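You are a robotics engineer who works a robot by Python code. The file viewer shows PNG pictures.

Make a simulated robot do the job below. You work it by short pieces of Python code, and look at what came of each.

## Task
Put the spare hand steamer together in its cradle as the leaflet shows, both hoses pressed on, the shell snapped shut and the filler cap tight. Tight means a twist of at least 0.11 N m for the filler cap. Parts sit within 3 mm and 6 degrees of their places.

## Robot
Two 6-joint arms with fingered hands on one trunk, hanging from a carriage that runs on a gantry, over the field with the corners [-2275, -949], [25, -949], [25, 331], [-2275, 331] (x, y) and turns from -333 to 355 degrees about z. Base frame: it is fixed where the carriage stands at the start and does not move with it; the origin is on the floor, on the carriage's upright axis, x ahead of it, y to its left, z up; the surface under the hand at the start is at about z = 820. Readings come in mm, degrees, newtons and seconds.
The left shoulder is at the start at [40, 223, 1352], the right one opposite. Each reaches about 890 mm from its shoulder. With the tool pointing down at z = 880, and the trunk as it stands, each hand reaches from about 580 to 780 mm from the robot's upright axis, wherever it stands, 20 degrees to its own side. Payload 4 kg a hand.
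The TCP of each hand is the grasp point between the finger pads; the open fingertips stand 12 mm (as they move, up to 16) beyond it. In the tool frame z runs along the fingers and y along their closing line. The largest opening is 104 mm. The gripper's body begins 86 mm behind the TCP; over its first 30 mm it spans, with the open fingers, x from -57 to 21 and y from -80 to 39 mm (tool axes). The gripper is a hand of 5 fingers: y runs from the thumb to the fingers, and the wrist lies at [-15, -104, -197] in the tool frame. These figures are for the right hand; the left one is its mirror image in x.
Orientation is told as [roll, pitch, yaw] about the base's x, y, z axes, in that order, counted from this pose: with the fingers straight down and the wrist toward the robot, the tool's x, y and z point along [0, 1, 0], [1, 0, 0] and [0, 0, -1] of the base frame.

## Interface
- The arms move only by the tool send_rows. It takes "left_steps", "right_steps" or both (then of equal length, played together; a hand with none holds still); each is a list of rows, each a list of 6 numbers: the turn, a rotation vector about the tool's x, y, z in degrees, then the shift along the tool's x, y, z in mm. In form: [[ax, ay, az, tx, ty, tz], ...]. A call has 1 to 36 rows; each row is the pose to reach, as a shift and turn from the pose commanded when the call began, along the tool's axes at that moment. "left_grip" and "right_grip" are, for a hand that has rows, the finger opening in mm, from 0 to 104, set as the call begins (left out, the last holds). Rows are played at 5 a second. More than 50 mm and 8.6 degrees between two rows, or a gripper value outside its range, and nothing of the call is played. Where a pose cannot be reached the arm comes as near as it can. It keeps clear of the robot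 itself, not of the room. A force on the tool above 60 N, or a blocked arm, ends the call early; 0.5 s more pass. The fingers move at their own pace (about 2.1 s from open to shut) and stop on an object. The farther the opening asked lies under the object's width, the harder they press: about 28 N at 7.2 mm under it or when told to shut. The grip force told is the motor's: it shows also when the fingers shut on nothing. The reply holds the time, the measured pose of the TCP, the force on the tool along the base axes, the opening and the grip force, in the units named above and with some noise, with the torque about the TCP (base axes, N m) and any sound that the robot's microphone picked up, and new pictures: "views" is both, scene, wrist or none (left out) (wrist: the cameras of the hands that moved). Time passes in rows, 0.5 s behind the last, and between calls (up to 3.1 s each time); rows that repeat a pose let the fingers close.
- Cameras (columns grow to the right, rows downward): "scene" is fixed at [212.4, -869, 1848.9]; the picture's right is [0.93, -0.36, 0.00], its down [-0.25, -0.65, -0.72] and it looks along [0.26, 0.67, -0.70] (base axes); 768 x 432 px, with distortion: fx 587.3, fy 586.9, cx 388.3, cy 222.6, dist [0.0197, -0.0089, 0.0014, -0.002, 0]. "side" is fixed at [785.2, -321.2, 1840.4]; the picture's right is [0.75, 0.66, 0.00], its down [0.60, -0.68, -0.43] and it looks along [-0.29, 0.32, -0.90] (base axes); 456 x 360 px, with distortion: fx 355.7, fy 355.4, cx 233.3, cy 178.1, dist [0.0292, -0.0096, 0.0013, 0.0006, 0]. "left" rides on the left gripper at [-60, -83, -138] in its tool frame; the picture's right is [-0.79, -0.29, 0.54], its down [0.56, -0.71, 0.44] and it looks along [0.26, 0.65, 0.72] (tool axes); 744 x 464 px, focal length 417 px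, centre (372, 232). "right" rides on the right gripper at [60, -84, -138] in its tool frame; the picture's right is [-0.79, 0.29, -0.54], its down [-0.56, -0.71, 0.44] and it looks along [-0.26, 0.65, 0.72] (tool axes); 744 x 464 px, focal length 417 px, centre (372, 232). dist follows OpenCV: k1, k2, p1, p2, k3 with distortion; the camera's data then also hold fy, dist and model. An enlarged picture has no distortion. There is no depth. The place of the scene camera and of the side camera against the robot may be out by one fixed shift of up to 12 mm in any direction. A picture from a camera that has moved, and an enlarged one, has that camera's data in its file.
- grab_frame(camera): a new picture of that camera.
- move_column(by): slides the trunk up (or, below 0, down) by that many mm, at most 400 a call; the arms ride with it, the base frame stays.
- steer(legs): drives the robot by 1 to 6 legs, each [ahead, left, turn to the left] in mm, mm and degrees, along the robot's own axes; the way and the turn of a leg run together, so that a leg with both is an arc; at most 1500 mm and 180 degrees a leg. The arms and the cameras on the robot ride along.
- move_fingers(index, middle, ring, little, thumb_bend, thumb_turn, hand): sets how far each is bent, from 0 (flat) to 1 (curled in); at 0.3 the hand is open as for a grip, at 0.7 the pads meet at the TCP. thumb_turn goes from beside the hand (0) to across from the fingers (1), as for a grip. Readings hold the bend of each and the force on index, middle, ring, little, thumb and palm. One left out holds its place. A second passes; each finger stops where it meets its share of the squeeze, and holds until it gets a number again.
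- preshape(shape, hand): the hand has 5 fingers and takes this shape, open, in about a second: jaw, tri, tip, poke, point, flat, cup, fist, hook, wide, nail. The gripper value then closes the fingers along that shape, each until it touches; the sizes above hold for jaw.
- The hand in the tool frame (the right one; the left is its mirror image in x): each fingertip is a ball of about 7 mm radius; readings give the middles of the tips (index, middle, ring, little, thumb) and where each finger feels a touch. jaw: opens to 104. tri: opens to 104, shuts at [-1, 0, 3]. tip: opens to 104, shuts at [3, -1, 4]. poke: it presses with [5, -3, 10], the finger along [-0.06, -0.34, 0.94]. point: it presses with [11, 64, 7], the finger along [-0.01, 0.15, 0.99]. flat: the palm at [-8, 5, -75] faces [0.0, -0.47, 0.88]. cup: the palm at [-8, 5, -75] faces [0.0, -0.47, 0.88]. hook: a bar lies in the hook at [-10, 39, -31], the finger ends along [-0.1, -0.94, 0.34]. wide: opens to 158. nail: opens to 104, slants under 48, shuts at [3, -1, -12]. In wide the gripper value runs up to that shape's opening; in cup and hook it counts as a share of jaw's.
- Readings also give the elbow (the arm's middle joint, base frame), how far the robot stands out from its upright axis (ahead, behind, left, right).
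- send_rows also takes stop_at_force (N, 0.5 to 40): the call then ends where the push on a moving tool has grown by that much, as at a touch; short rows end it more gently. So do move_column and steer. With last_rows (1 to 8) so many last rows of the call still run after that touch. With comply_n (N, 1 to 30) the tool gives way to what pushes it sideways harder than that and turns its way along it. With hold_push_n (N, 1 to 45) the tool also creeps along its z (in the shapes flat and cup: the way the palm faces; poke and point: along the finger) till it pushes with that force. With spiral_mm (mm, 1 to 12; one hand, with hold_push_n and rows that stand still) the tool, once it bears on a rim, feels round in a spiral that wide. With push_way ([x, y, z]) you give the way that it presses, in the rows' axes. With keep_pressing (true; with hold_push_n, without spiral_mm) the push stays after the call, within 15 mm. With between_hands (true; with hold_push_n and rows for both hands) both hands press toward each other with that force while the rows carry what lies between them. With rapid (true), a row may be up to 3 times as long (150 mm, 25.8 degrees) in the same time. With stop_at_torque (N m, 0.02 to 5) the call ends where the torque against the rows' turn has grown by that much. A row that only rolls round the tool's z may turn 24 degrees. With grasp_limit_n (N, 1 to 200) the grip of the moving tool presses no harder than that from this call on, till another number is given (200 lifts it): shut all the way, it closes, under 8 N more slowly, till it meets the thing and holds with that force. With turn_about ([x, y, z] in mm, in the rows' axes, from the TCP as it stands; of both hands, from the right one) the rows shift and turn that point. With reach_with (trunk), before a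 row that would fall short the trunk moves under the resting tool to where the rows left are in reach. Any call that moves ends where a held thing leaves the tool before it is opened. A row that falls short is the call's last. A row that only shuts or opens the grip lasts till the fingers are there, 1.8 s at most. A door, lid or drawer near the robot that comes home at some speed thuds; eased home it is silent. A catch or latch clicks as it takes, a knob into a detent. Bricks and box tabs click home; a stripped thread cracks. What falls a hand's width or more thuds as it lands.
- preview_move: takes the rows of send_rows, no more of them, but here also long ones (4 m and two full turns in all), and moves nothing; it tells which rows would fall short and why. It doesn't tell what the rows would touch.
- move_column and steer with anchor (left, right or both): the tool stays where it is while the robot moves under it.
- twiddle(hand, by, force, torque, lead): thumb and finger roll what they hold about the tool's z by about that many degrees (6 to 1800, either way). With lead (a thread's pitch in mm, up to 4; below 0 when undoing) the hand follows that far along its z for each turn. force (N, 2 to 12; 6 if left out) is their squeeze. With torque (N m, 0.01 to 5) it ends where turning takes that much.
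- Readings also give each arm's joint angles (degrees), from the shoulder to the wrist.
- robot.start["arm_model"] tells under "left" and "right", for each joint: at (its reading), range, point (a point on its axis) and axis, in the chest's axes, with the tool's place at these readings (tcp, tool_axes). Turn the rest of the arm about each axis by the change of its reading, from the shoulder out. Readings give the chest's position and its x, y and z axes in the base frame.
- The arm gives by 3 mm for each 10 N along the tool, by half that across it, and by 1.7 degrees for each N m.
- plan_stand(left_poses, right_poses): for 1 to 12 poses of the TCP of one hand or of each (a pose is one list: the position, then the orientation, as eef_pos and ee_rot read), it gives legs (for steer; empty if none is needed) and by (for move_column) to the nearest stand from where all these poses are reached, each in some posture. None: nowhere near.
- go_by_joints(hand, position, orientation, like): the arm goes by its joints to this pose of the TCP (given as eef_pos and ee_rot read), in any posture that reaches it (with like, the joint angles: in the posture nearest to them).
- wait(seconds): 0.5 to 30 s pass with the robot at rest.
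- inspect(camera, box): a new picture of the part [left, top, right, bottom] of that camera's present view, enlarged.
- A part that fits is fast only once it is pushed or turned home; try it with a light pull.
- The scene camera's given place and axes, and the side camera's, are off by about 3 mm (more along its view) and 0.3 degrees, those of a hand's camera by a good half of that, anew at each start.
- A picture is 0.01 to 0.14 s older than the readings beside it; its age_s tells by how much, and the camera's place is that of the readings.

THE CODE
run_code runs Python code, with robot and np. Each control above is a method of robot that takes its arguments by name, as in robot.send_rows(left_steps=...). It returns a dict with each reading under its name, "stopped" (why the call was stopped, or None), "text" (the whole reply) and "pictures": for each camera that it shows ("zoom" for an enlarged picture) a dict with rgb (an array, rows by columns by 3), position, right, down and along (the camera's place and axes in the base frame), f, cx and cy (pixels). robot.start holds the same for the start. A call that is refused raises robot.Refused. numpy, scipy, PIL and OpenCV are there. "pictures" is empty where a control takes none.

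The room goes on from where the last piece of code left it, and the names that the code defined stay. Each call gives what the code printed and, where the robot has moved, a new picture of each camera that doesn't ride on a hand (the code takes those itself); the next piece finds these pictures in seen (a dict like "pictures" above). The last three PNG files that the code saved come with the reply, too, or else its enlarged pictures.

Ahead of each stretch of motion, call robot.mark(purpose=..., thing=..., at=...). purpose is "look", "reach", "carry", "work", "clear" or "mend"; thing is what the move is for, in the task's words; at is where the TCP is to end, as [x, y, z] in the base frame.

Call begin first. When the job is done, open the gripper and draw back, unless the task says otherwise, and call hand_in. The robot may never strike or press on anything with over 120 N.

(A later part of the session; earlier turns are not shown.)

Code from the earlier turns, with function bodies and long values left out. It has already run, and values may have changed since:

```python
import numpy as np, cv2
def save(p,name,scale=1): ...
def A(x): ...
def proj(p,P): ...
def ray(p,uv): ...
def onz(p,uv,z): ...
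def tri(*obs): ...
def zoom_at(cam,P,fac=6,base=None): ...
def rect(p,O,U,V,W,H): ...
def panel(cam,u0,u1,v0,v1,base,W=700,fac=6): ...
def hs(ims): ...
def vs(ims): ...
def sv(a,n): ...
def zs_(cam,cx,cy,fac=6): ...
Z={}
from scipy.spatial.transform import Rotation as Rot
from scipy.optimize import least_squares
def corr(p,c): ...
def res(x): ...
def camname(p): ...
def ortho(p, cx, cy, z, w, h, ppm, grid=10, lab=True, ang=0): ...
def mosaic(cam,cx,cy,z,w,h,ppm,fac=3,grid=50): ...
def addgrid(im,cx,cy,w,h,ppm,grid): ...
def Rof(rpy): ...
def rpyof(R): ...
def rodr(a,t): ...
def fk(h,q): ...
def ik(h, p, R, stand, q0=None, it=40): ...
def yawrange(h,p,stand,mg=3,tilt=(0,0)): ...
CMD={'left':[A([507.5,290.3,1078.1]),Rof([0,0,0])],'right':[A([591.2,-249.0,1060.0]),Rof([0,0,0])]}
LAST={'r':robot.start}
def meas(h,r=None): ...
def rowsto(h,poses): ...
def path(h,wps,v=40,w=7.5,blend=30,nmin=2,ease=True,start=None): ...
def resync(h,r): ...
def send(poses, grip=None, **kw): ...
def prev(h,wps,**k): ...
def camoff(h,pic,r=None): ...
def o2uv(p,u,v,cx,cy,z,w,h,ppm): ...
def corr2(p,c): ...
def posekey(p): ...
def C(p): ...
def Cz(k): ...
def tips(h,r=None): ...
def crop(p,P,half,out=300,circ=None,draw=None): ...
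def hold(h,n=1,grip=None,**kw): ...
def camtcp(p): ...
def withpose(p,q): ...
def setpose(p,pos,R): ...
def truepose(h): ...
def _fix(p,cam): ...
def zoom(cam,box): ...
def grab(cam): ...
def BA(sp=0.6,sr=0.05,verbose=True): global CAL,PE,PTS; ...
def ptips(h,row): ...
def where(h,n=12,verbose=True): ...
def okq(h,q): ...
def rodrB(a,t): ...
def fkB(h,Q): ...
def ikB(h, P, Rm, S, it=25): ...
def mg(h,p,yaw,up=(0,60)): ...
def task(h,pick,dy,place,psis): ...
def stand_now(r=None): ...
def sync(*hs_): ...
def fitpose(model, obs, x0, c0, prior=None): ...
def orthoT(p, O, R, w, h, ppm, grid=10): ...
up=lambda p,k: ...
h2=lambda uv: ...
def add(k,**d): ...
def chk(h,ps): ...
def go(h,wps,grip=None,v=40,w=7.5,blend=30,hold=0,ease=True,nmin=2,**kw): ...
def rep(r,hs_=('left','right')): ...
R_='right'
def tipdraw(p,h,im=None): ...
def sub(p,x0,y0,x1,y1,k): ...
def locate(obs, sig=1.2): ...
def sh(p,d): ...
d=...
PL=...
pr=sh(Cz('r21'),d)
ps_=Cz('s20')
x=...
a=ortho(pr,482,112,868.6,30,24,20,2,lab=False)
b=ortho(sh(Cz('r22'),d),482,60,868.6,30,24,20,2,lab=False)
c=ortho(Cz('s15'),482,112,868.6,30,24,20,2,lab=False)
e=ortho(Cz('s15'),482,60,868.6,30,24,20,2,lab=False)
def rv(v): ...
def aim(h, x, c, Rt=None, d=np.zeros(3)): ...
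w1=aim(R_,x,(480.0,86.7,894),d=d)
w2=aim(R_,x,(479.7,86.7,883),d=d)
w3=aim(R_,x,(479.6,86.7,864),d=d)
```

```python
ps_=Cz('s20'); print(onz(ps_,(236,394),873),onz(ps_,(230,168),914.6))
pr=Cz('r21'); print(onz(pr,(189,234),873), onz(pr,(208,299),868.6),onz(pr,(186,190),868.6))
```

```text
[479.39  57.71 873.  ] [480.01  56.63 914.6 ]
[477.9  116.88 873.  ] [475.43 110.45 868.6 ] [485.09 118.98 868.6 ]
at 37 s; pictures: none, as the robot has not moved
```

```python
ps=path(R_,[(w2[0]+A([0.4,-0.4,0]),w2[1]),(w3[0]+A([0.2,-0.4,0]),w3[1])],v=4,blend=3,ease=False); chk(R_,ps)
r=send({R_:ps},stop_at_force=4); sync(R_); print('plate centre z ~',CMD[R_][0][2]-w3[0][2]+864)
Z['r21']=zs_('right',325,305,3); Z['s19']=zs_('scene',355,230); Z['s20']=sub(Z['s19'],320,140,470,310,3)
sv(hs([Z['r21']['rgb'],Z['s20']['rgb']]),'a.png')
```

```text
right t 37.8 pos [479.6  88.6 898.4] rot [-1.7 -5.2  4.4] d [-0.04 -0.02 -0.15] F [-0.3 -0.1 -0.5] T [-0.02 -0.01  0.02] open 0.2 ff [8.2, 6.3, 0.0, 0.0, 14.9, 0.0]
   > stopped in row 3 (right hand): the force on the tool changed by as much as was asked; the commanded pose now lies on the row's line, as far along as the tool got {'right_touch': [[6.7, 3.9, 4.1], [-10.1, 2.6, 3.0], None, None, [0.4, -1.6, 4.9]]}
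where right [478.21  88.06 898.91] [-1.55 -5.1   4.32] was [479.64  88.62 898.55] read [479.6  88.6 898.4] rms 0.29 tips [[5.9, 7.8, 3.6], [-10.1, 7.0, 3.7], [0.8, -6.0, 2.6]]
plate centre z ~ 888.0593536672372
at 38 s; pictures: scene, side, a.png
```

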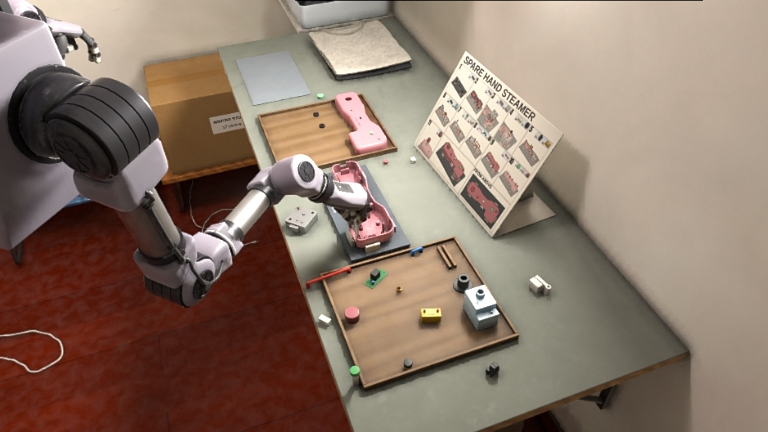

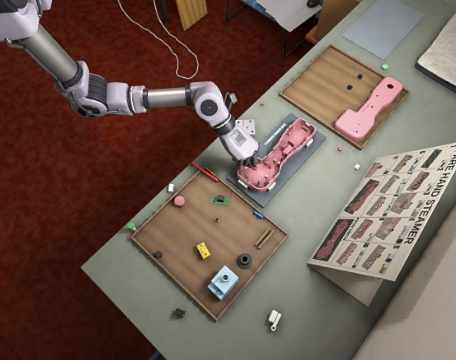

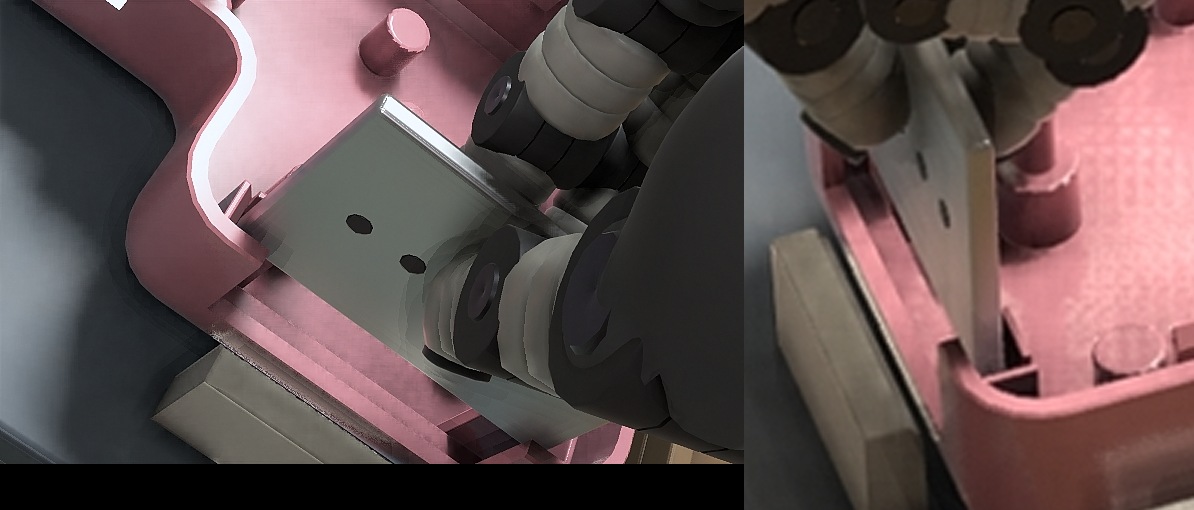

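```python
ps=path(R_,[(w3[0]+A([-0.2,-0.3,0]),w3[1])],v=3,ease=False); chk(R_,ps)
r=send({R_:ps},stop_at_force=9); sync(R_); print('plate centre z ~',CMD[R_][0][2]-w3[0][2]+864)
Z['r21']=zs_('right',325,305,3); Z['s19']=zs_('scene',355,230); Z['s20']=sub(Z['s19'],320,150,470,320,3)
sv(hs([Z['r21']['rgb'],Z['s20']['rgb']]),'a.png')
```

```text
right t 40.2 pos [478.3  87.3 883.1] rot [-1.7 -5.3  4.4] d [-0.03 -0.06  0.3 ] F [-0.1 -0.4  1. ] T [-0.01 -0.02  0.01] open 0.2 ff [8.5, 6.5, 0.0, 0.0, 15.8, 0.1]
   > stopped in row 9 (right hand): the force on the tool changed by as much as was asked; the commanded pose now lies on the row's line, as far along as the tool got {'right_touch': [[6.4, 2.6, 3.4], [-9.6, 2.1, 3.1], None, None, [-0.1, -1.0, 3.7]]}
where right [477.64  88.06 881.48] [-1.48 -5.08  4.34] was [478.33  87.36 882.8 ] read [478.3  87.3 883.1] rms 0.28 tips [[6.1, 8.0, 3.9], [-10.0, 7.0, 3.9], [1.0, -5.8, 3.9]]
plate centre z ~ 870.6334159089004
at 40 s; pictures: scene, side, a.png
```

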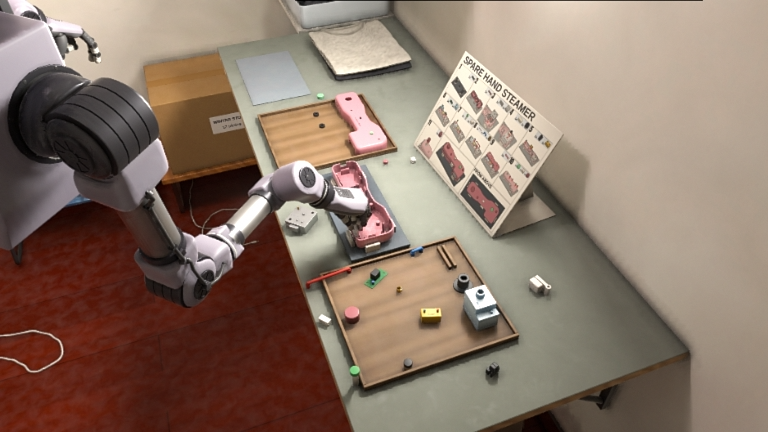

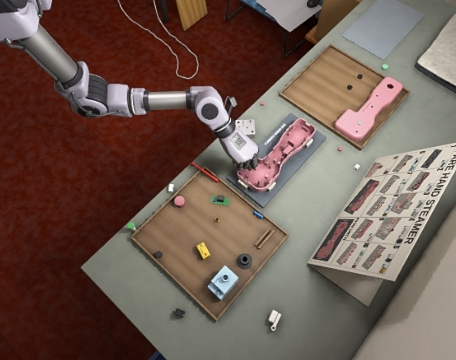

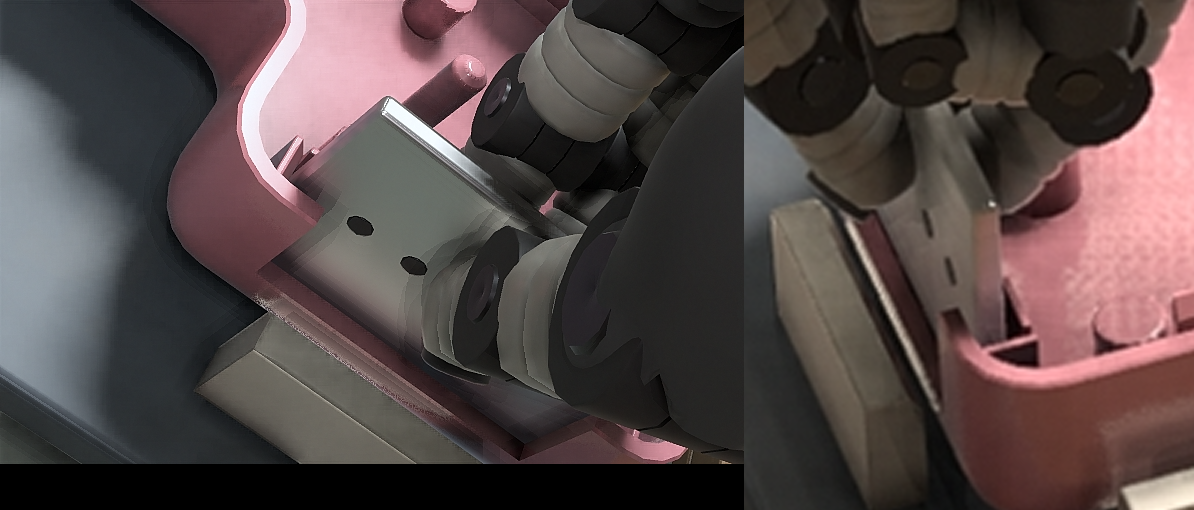

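```python
def onx(p,uv,x):
    o,d=ray(p,uv); return o+d*(x-o[0])/d[0]
def down(h): return [float(v) for v in CMD[h][1].T@A([0,0,-1])]
robot.mark(purpose='work',thing='nozzle plate',at=[477.6,88,880])
r=hold(R_,4,hold_push_n=10,push_way=down(R_)); sync(R_)
Z['s19']=zs_('scene',355,230); Z['s20']=sub(Z['s19'],320,150,470,320,3); Z['r21']=zs_('right',325,305,3)
sv(hs([Z['r21']['rgb'],Z['s20']['rgb']]),'a.png')
```

```text
right t 41.1 pos [479.7  88.1 880.2] rot [-1.5 -5.4  4.3] d [-0.36 -0.17  2.56] F [-1.6 -1.3  8.5] T [-0.04  0.02 -0.02] open 0.2 ff [9.4, 7.0, 0.0, 0.0, 17.9, 0.0]
   >  {'right_mean force': [-1.34, -1.11, 6.47], 'right_touch': [[5.7, 3.2, 2.8], [-9.4, 2.2, 3.4], None, None, [0.4, -0.9, 4.2]]}
where right [478.08  87.79 876.36] [-1.51 -5.05  4.3 ] was [480.06  88.27 877.64] read [479.7  88.1 880.2] rms 0.25 tips [[6.0, 8.0, 3.9], [-9.9, 6.9, 4.3], [-0.0, -5.9, 3.3]]
at 41 s; pictures: scene, side, a.png
```

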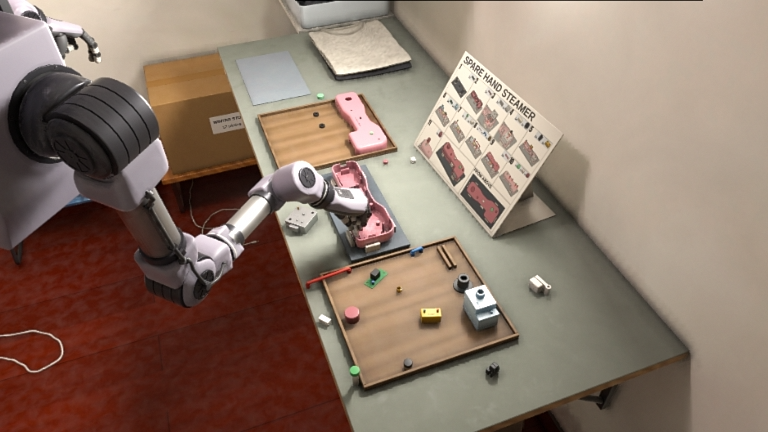

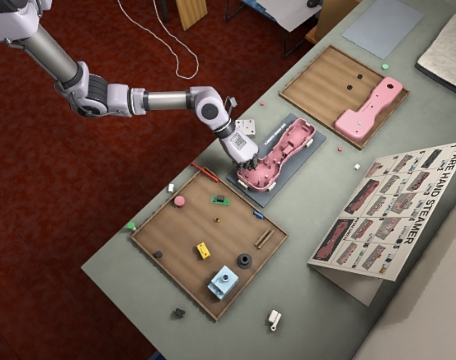

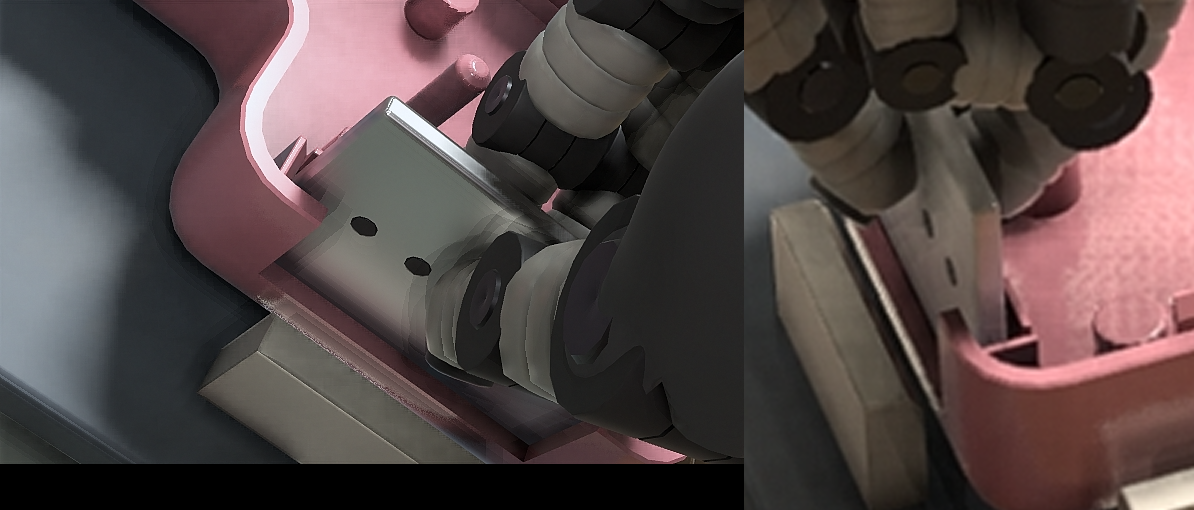

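```python
print(onx(Cz('s20'),(183,224),477.7),onx(Cz('s20'),(205,271),477.7))
def release(h,opening,up=None,n=2,lift=None,v=25):
    p,R=CMD[h]; F=A(LAST['r'][h+'_contact_force']); up=max(0,F[2])*0.42 if up is None else up
    q=p+A([0,0,up]); ps=[(q,R)]*n
    if lift is not None: ps+=path(h,[(q+A(lift),None)],v=v,start=(q,R))
    chk(h,ps); return send({h:ps},opening)
robot.mark(purpose='clear',thing='nozzle plate',at=[478,88,910])
r=release(R_,16,lift=(0,0,26))
robot.mark(purpose='reach',thing='boiler',at=[378.9,201.1,843.5])
r=go(R_,[((470,95,945),(0,0,15)),((378.9,201.1,930),(0,0,125)),((378.9,201.1,880),(0,0,134))],grip=78,w=8); sync(R_)
Z['r23']=grab('right'); save(Z['r23'],'r.png')
```

```text
[477.7   74.41 872.72] [477.7   65.39 872.47]
right t 42.8 pos [477.8  88.  905.5] rot [-1.7 -5.3  4.4] d [-0.28  0.21 -0.43] F [ 0.6  0.  -0.2] T [-0.02  0.03  0.01] open 14.8 ff [0.1, 0.0, 0.0, 0.0, 0.0, 0.0]
right t 47.0 pos [379.1 202.1 879.5] rot [ -0.1  -0.2 134.1] d [ 0.2  1.  -0.5] F [-0.8  0.7  0.3] T [ 0.    0.   -0.01] open 77.6 ff [0.0, 0.1, 0.0, 0.0, 0.0, 0.0]
where right [379.01 201.02 879.73] [ -0.02   0.09 133.98] was [378.9 201.1 880. ] read [379.1 202.1 879.5] rms 0.27 tips [[9.9, 46.0, 3.9], [-9.9, 45.9, 4.0], [0.0, -46.9, 2.8]]
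at 47 s; pictures: scene, side, r.png
```

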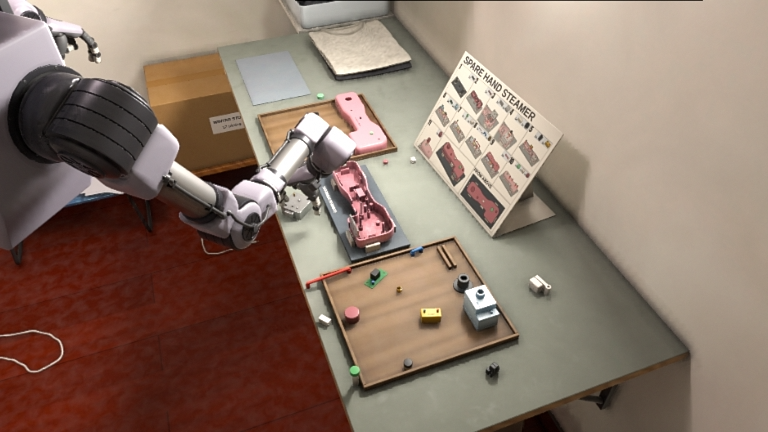

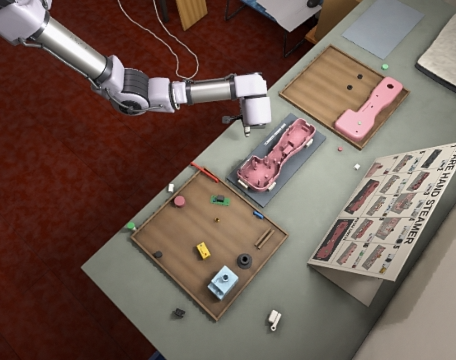

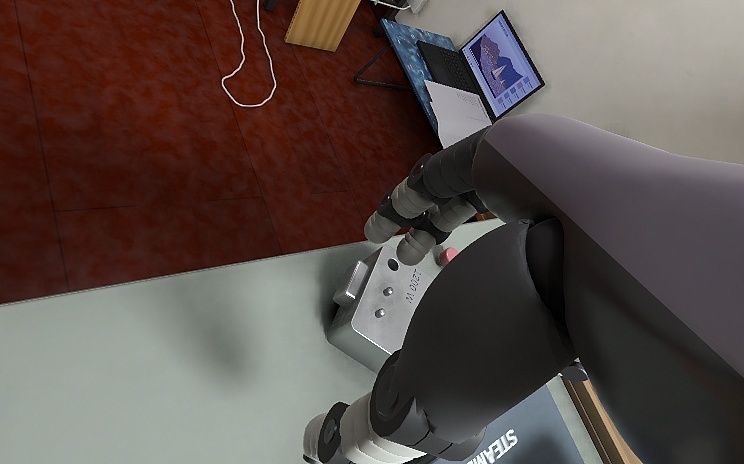

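```python
Z['r24']=zs_('right',385,305,3.5); Z['s21']=sub(zs_('scene',355,225),290,120,490,320,2.5); Z['d30']=sub(zs_('side',250,170),110,80,310,280,2.5)
sv(hs([Z['r24']['rgb'],Z['s21']['rgb'],Z['d30']['rgb']]),'a.png')
```

```text
at 47 s; pictures: a.png
```

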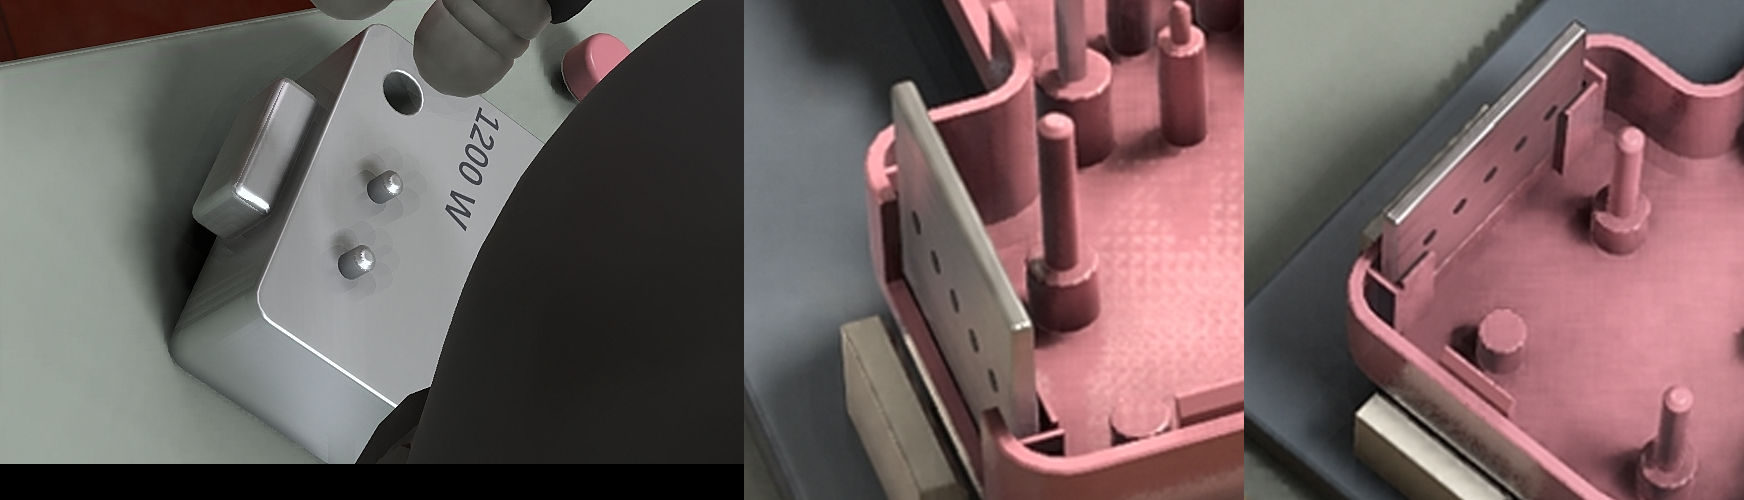

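```python
print(tri((Cz('s21'),(159,85)),(Cz('d30'),(333,25))),tri((Cz('s21'),(276,323)),(Cz('d30'),(148,215))))
print('bh2',onz(Cz('r24'),(403,93),844.6),PTS['bh2'])
d=locate([(Cz('r24'),'bh2',(403,93))])
r=go(R_,[(A([378.9,201.1,843.5])-d*A([1,1,0]),(0,0,134))],v=20)
Z['r25']=zs_('right',385,270,2.5)
r=hold(R_,2,grip=0,grasp_limit_n=22); sync(R_)
Z['r26']=zs_('right',385,270,2.5)
sv(hs([Z['r25']['rgb'],Z['r26']['rgb']]),'a.png')
```

```text
(array([480.37, 114.31, 891.14]), [0.1, 0.1]) (array([480.6 ,  57.06, 890.95]), [0.1, 0.1])
bh2 [351.62 255.53 844.6 ] [349.72 199.56 844.68]
hand off [ -7.79 -29.67 -24.94] res [-2.4, 0.5]
right t 48.6 pos [390.7 233.8 854.8] rot [ -0.5  -2.4 134.5] d [ 4.01  3.03 11.3 ] F [-1.3 -5.9 26.6] T [0.88 0.9  0.25] open 76.0 ff [8.4, 18.9, 0.0, 0.0, 0.0, 0.0]
   >  {'right_touch': [[13.3, 50.8, 9.8], [-9.3, 44.0, 10.1], None, None, None]}
right t 53.5 pos [386.8 237.1 854.2] rot [ -0.1  -2.3 134.4] d [ 0.11  6.33 10.7 ] F [-3.9 -2.6 26.7] T [0.7  0.93 0.19] open 47.3 ff [15.6, 10.0, 0.0, 0.1, 1.3, 0.0]
   >  {'right_mean force': [-3.8, -2.36, 26.91], 'right_touch': [[14.4, 47.0, 8.7], [-8.9, 40.1, 10.2], None, None, [0.1, -11.0, 7.5]]}
where right [386.82 230.9  843.55] [ -0.05  -0.08 134.06] was [386.69 230.77 843.5 ] read [386.8 237.1 854.2] rms 0.26 tips [[9.9, 44.1, 2.9], [-10.1, 41.1, 2.0], [1.1, -12.8, 1.8]]
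at 53 s; pictures: scene, side, a.png
```

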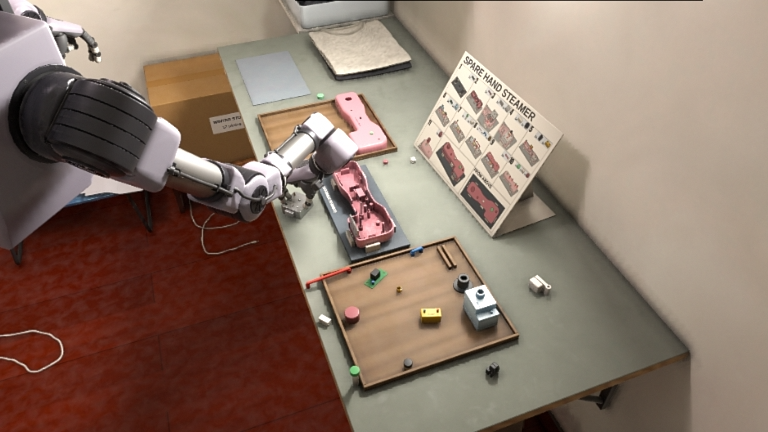

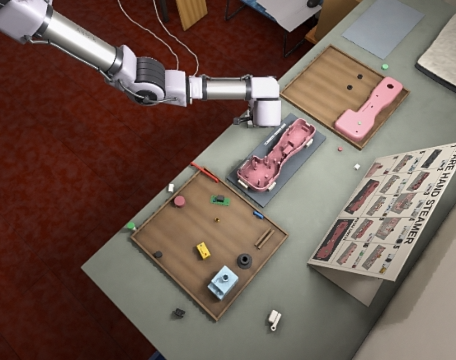

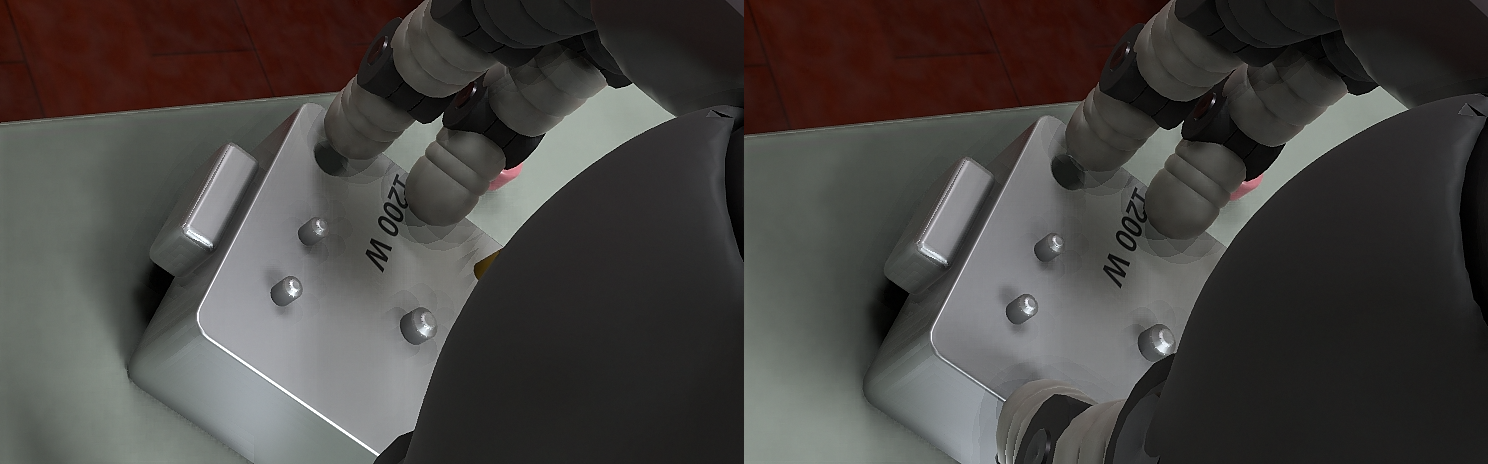

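```python
p=Cz('r24'); print([onz(p,uv,z) for uv,z in(((403,93),844.6),((392,185),849.5),((364,260),849.5))])
robot.mark(purpose='mend',thing='boiler',at=[380.8,257,875])
r=go(R_,[((386.8,231,872),None),((380.8,257,875),(0,0,134))],grip=78,v=15,blend=6); sync(R_)
Z['r24']=zs_('right',385,295,3); Z['s22']=zs_('scene',300,205)
sv(hs([Z['r24']['rgb'],Z['s22']['rgb']]),'a.png')
```

```text
[array([351.62, 255.53, 844.6 ]), array([366.19, 241.69, 849.5 ]), array([375.46, 231.35, 849.5 ])]
right t 55.1 pos [380.7 259.  874.9] rot [  0.1   0.  133.9] d [-0.1  2.  -0.1] F [-0.1  0.1  0.1] T [0.02 0.05 0.  ] open 76.2 ff [0.1, 0.0, 0.1, 0.0, 0.0, 0.0]
where right [380.72 257.09 874.9 ] [  0.05   0.03 133.97] was [380.8 257.  875. ] read [380.7 259.  874.9] rms 0.28 tips [[10.1, 46.0, 3.9], [-10.0, 45.8, 3.9], [0.2, -47.0, 2.9]]
at 55 s; pictures: scene, side, a.png
```

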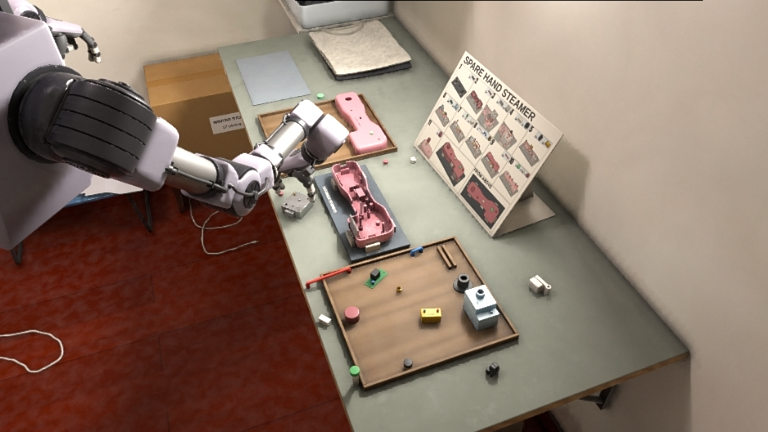

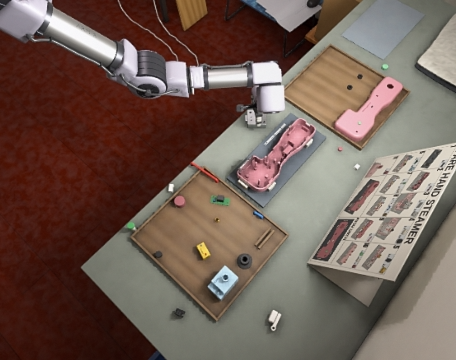

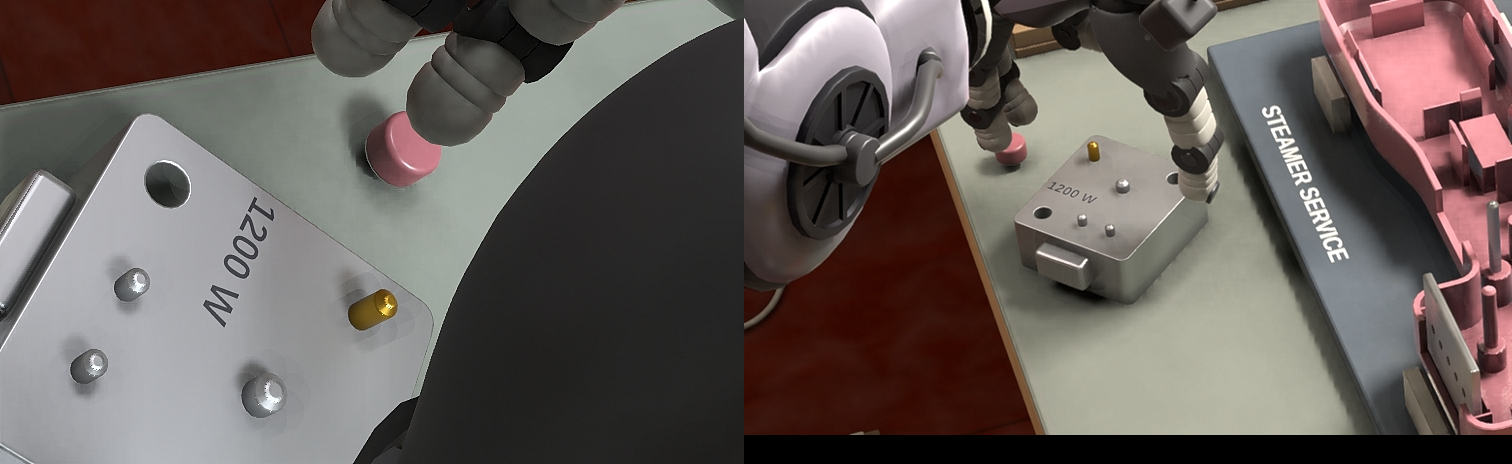

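```python
B2={'h2':((168,183),(299,213)),'fa':((137,281),(338,217)),'fb':((95,362),(366,228)),'ct':((269,396),(379,182)),'nip':((387,302),(349,144))}
for n,(a,b) in B2.items(): print(n,tri((Cz('r24'),a),(Cz('s22'),b)),onz(Cz('r24'),a,844.6))
print('plug',onz(Cz('r24'),(408,143),829.2),PTS['plug1'])
B0={'fa':((185,336),(194,159)),'fb':((214,346),(195,180)),'ct':((224,299),(242,162)),'nip':((192,260),(260,123))}
for n,(a,b) in B0.items(): print('old',n,tri((Cz('s3'),a),(Cz('d5'),b)))
a=ortho(Cz('r24'),380,257,844.6,100,100,6); b=ortho(Cz('s22'),380,257,844.6,100,100,6); sv(hs([a,b]),'a.png')
```

```text
h2 (array([353.  , 257.4 , 844.61]), [0.9, 0.9]) [352.25 258.22 844.6 ]
fa (array([367.2 , 244.74, 848.16]), [0.8, 0.8]) [365.9  247.32 844.6 ]
fb (array([376.51, 235.  , 847.05]), [0.9, 0.9]) [375.41 236.74 844.6 ]
ct (array([389.01, 259.55, 848.29]), [0.5, 0.5]) [388.4  262.29 844.6 ]
nip (array([382.23, 282.99, 853.16]), [0.9, 0.9]) [380.9 290.9 844.6]
plug [351.33 324.13 829.2 ] [353.01 323.46 829.2 ]
old fa (array([364.86, 187.22, 848.11]), [0.1, 0.1])
old fb (array([374.38, 177.13, 848.28]), [0.0, 0.0])
old ct (array([385.63, 203.58, 847.56]), [0.1, 0.1])
old nip (array([378.4 , 227.09, 851.95]), [0.1, 0.1])
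at 55 s; pictures: a.png
```

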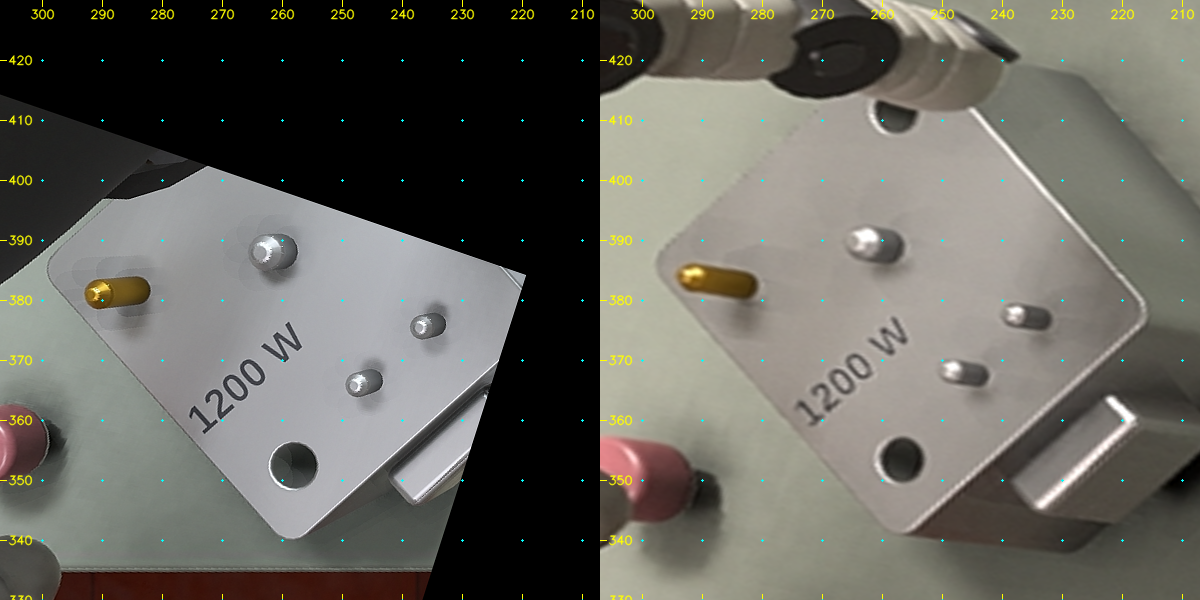

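```python
robot.mark(purpose='reach',thing='boiler',at=[381.5,258.9,843.5])
r=go(R_,[((381.5,258.9,843.3),(0,0,132.1))],v=20)
assert abs(r['right_contact_force'][2])<4
r=hold(R_,2,grip=0,grasp_limit_n=22); sync(R_)
Z['r26']=zs_('right',385,270,2.5); Z['s22']=zs_('scene',300,205)
sv(hs([Z['r26']['rgb'],Z['s22']['rgb']]),'a.png')
```

```text
right t 56.3 pos [382.3 258.7 842.9] rot [  0.2   0.  132.1] d [ 0.8 -0.2 -0.4] F [0.2 0.2 0.2] T [ 0.01 -0.01 -0.03] open 76.2 ff [0.1, 0.0, 0.0, 0.0, 0.0, 0.0]
right t 57.8 pos [382.1 258.4 842.7] rot [  0.2   0.1 132.1] d [ 0.6 -0.5 -0.6] F [-0.5 -0.2  0.9] T [-0.04 -0.02  0.02] open 52.6 ff [5.7, 5.2, 0.0, 0.1, 11.4, 0.0]
   >  {'right_mean force': [-0.18, 0.05, 0.1], 'right_touch': [[8.7, 26.5, 4.2], [-9.9, 26.8, 3.4], None, None, [-0.2, -30.9, 4.0]]}
where right [381.48 258.86 843.14] [ -0.02  -0.02 132.08] was [381.5 258.9 843.3] read [382.1 258.4 842.7] rms 0.29 tips [[8.0, 31.9, 3.9], [-9.9, 32.0, 3.8], [-0.0, -36.0, 2.7]]
at 58 s; pictures: scene, side, a.png
```

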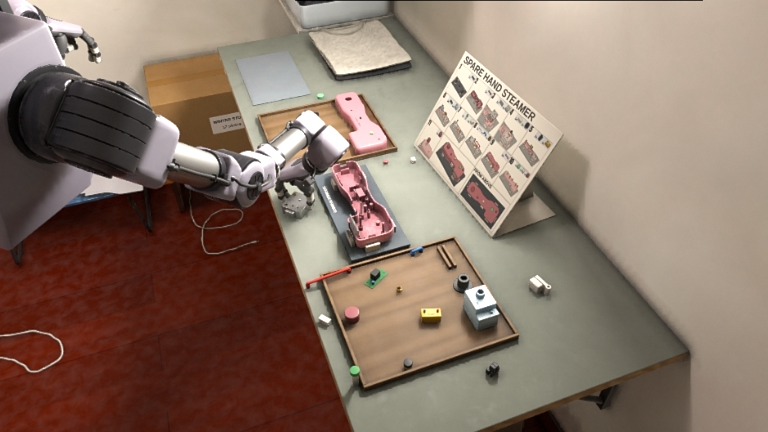

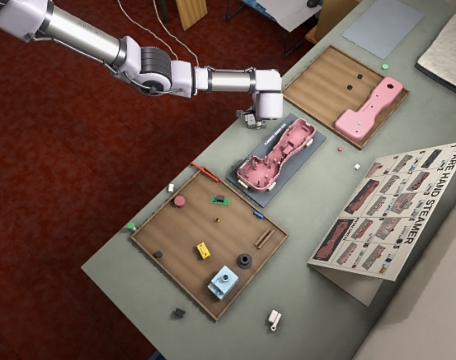

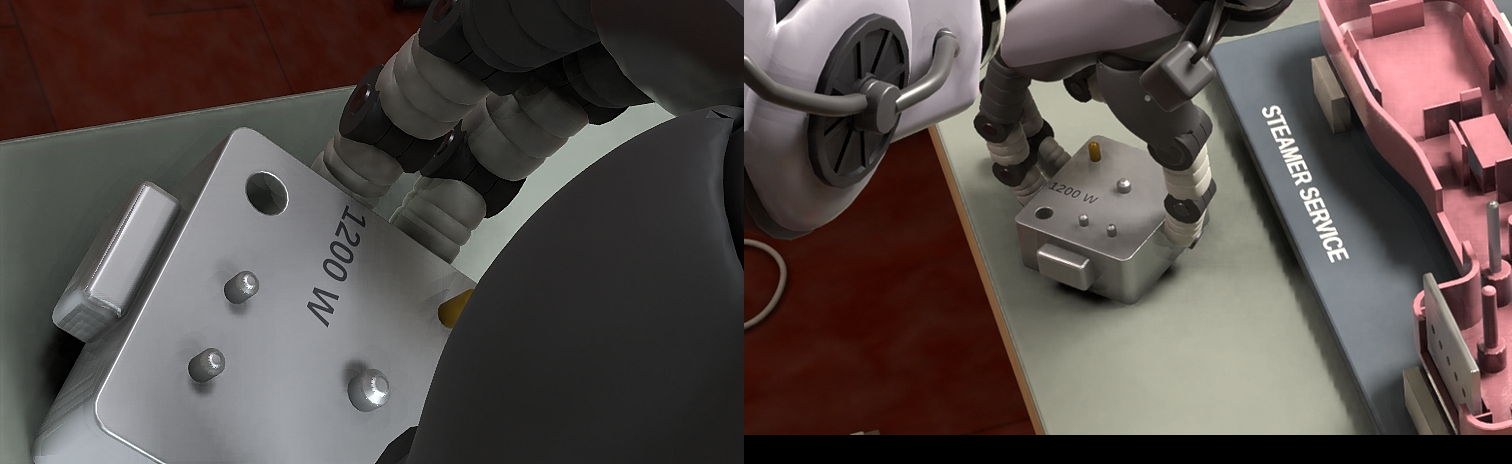

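```python
robot.mark(purpose='carry',thing='boiler',at=[523.6,88,875])
p0=CMD[R_][0]
ps=[(p0,CMD[R_][1])]+path(R_,[(p0+A([0,0,95]),None),((523.6,88.2,940),(0,0,90)),((523.6,88.2,915),None)],v=30,blend=25); chk(R_,ps)
r=send({R_:ps}); sync(R_)
Z['r27']=zs_('right',340,300,2); Z['s23']=zs_('scene',365,215); Z['d31']=zs_('side',255,170)
sv(vs([hs([Z['r27']['rgb'],Z['s23']['rgb']]),Z['d31']['rgb']]),'a.png')
```

```text
right t 61.0 pos [523.9  87.1 915. ] rot [ 0.2 -0.3 90. ] d [ 0.3 -1.1  0. ] F [-0.5 -0.1 -2.3] T [0.05 0.04 0.02] open 47.7 ff [10.9, 10.6, 0.0, 0.0, 21.7, 0.0]
   >  {'right_touch': [[7.8, 27.6, 3.6], [-10.0, 27.7, 4.4], None, None, [0.6, -31.5, 3.1]]}
where right [523.6   88.2  914.99] [ 0.    0.01 89.96] was [523.6  88.2 915. ] read [523.9  87.1 915. ] rms 0.28 tips [[7.9, 31.0, 3.7], [-10.0, 31.0, 4.0], [-0.2, -36.0, 2.8]]
at 61 s; pictures: scene, side, a.png
```

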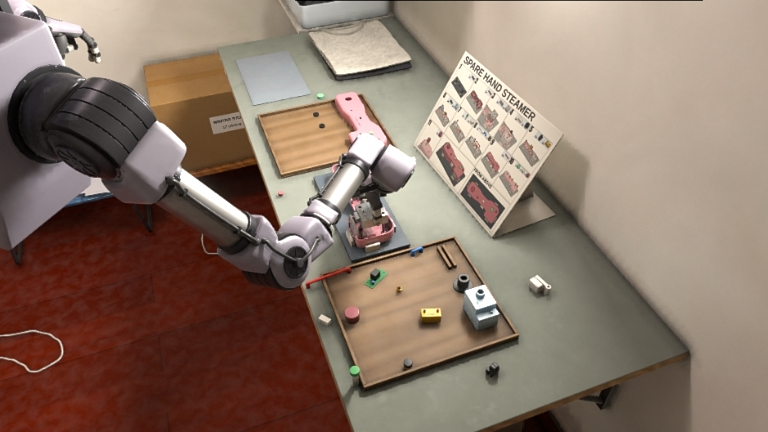

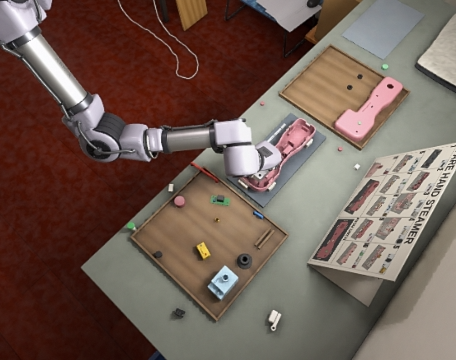

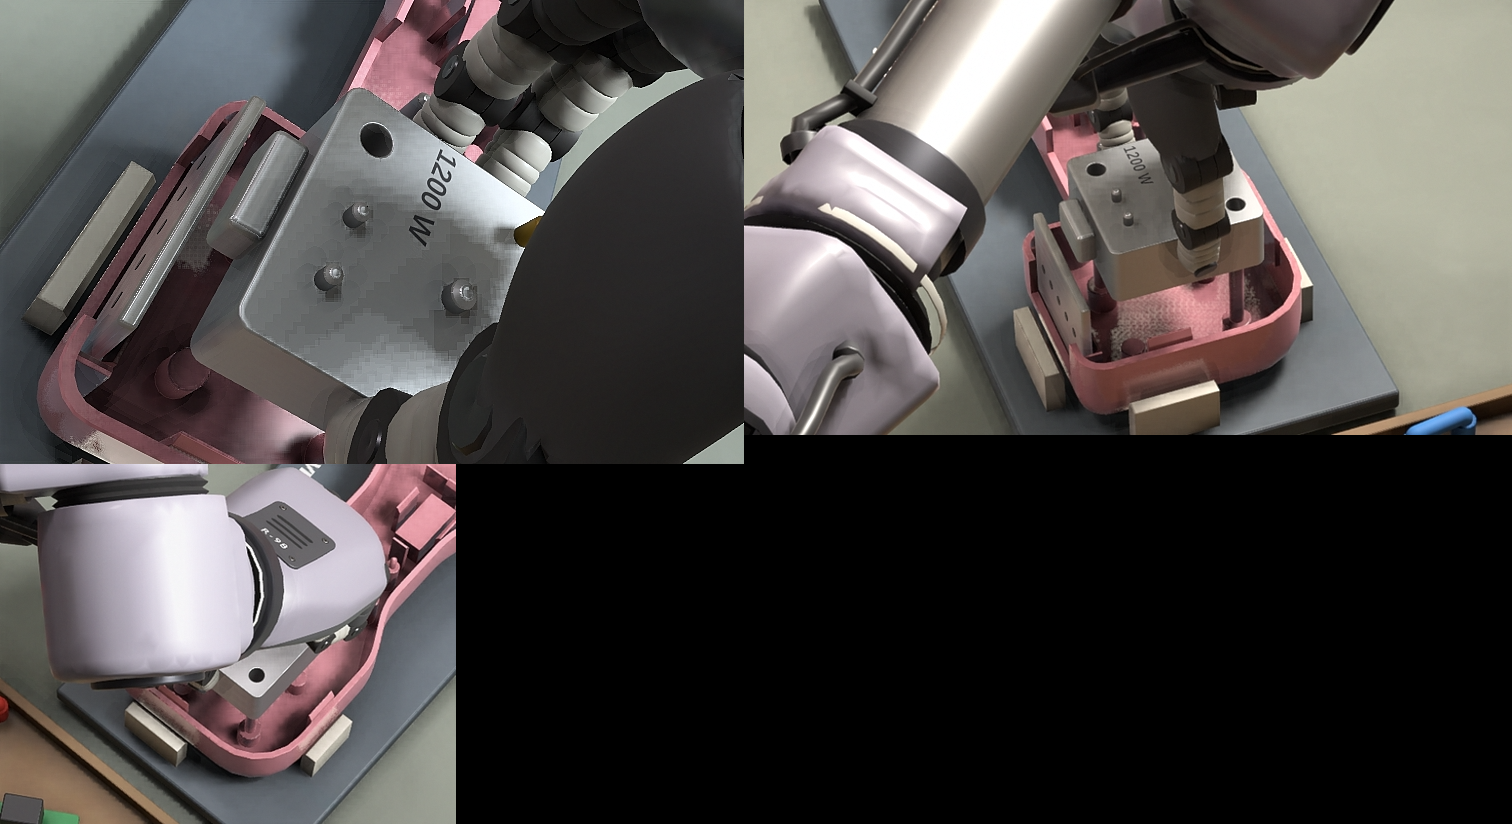

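```python
PTS_X={'plA2':A([480.37,114.31,891.14]),'plB2':A([480.6,57.06,890.95])}
def locate(obs,sig=1.2):
    def res(x):
        out=[x/sig*0.3]
        for p,P,uv in obs:
            P=(PTS_X[P] if P in PTS_X else PTS[P]) if isinstance(P,str) else A(P)
            out.append((proj(p,P-x)[0]-A(uv))*np.linalg.norm(P-p['position'])/p['f'])
        return np.concatenate(out)
    s=least_squares(res,np.zeros(3)); print('hand off',s.x,'res',np.round(s.fun[3:],1).tolist())
    assert np.linalg.norm(s.x)<4,'landmark is not where it was'
    return s.x
BO=dict(h2=(-22,19.15,0),h1=(22,-19.15,0),fa=(-19.75,-0.2,3.7),fb=(-19.8,-14.1,3.7),ct=(6.55,-2.9,3.6),nip=(17.7,19.1,8))
d=locate([(Cz('r27'),'plA2',(257,99)),(Cz('r27'),'plB2',(129,322))])
pr=sh(Cz('r27'),d); ps_=Cz('s23')
of=[(ps_,'h2',(353,169)),(ps_,'h1',(493,205)),(ps_,'fa',(373,192)),(ps_,'fb',(384,215)),(Cz('d31'),'h1',(257,211))]
oh=[(pr,'h2',(377,139)),(pr,'fa',(361,211)),(pr,'fb',(333,273)),(pr,'ct',(463,293))]
x=fitpose(BO,of+oh,[523,86,916,0,0,0],np.zeros(3)); xf=fitpose(BO,of,[523,86,916,0,0,0],np.zeros(3),prior=[9,9,9,1,1,3])
for n in('h2','h1'): print(n,x[:3]+rv(x[3:])@(A(BO[n])-A([0,0,24])))
print(PTS['c_bpn'],PTS['c_bpf'])
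```

```text
hand off [ 1.25 -0.67  0.11] res [0.4, 0.2, -0.4, -0.1]
fit [524.77  86.57 914.77  -0.31  -0.06  -1.01] res [-0.2, 0.0, -0.8, 0.0, -0.0, 0.1, -0.0, 0.1, 0.2, -0.1, 0.2, 0.2, 0.1, 0.3, 0.2, -0.0, 0.3, 0.4]
fit [524.85  86.   915.39  -0.23  -0.1   -0.92] res [0.0, -0.0, -0.5, -0.1, 0.2, 0.0, 0.3, 0.0, -0.0, 0.1, 0.1, -0.0, -0.0, -0.1, -0.0, -0.1]
h2 [503.13 105.97 890.65]
h1 [546.45  66.91 890.9 ]
[501.64 105.49 882.45] [545.64  67.13 882.9 ]
at 61 s; pictures: none, as the robot has not moved
```

```python
x[1]=86.4
w1=aim(R_,x,(523.64,86.31,909),d=d); w2=aim(R_,x,(523.64,86.31,874),d=d)
ps=path(R_,[w1,w2],v=4,blend=2,ease=False); chk(R_,ps)
r=send({R_:ps},stop_at_force=6); sync(R_); print('boiler top z ~',CMD[R_][0][2]-w2[0][2]+874)
Z['r27']=zs_('right',340,300,2); Z['s23']=zs_('scene',365,215)
sv(hs([Z['r27']['rgb'],Z['s23']['rgb']]),'a.png')
```

```text
right t 64.0 pos [523.2  89.6 878.3] rot [ 0.1 -0.1 90.9] d [-0.06  0.03  0.06] F [-0.4  0.2  0.2] T [-0.13  0.02 -0.03] open 47.7 ff [11.0, 10.6, 0.0, 0.1, 27.8, 0.1]
   > stopped in row 11 (right hand): the force on the tool changed by as much as was asked; the commanded pose now lies on the row's line, as far along as the tool got {'right_touch': [[8.4, 27.2, 4.4], [-10.7, 26.4, 3.9], None, None, [0.0, -32.0, 3.0]]}
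where right [522.54  88.04 878.11] [ 0.03 -0.3  90.93] was [523.26  89.57 878.24] read [523.2  89.6 878.3] rms 0.26 tips [[8.2, 30.8, 4.0], [-9.9, 30.9, 3.9], [-1.2, -35.9, 3.0]]
boiler top z ~ 877.8866747690608
at 64 s; pictures: scene, side, a.png
```

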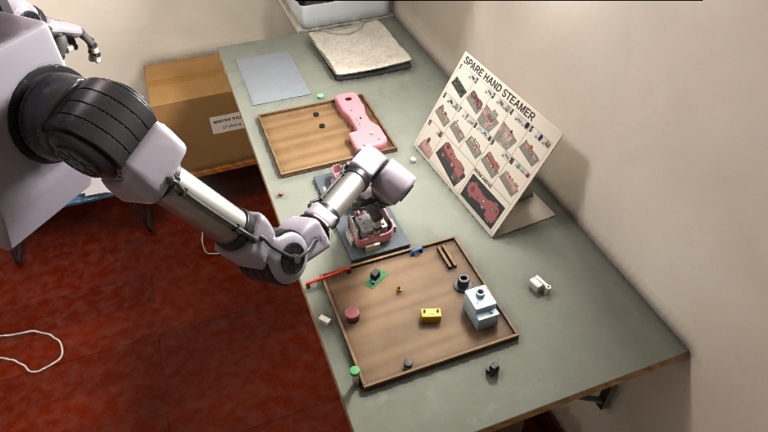

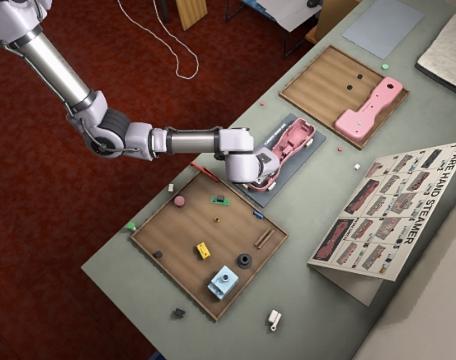

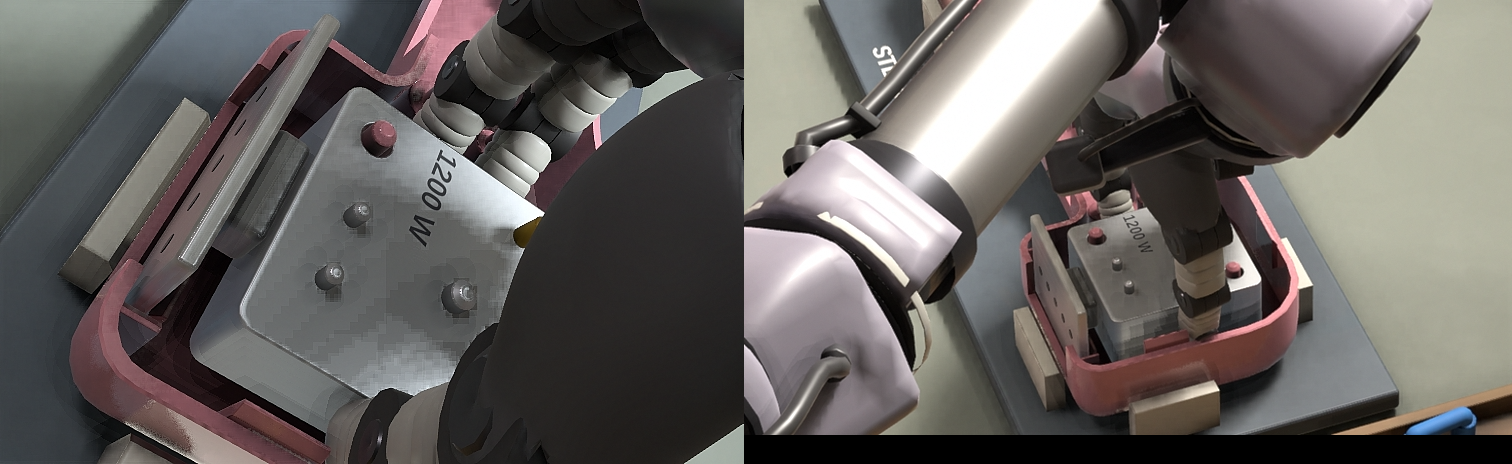

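```python
robot.mark(purpose='clear',thing='boiler',at=[522.5,88,910])
r=release(R_,60,up=1.0,n=3,lift=(0,0,34))
Z['s23']=zs_('scene',365,215); Z['r27']=zs_('right',340,320,2); Z['s24']=zs_('scene',335,315)
sv(vs([hs([Z['r27']['rgb'],Z['s23']['rgb']]),Z['s24']['rgb']]),'a.png')
```

```text
right t 66.7 pos [522.8  88.8 912.8] rot [ 0.  -0.3 90.9] d [ 0.26  0.76 -0.31] F [ 0.3  0.4 -0.6] T [-0.02  0.02  0.  ] open 59.6 ff [0.0, 0.1, 0.1, 0.0, 0.0, 0.0]
at 67 s; pictures: scene, side, a.png
```

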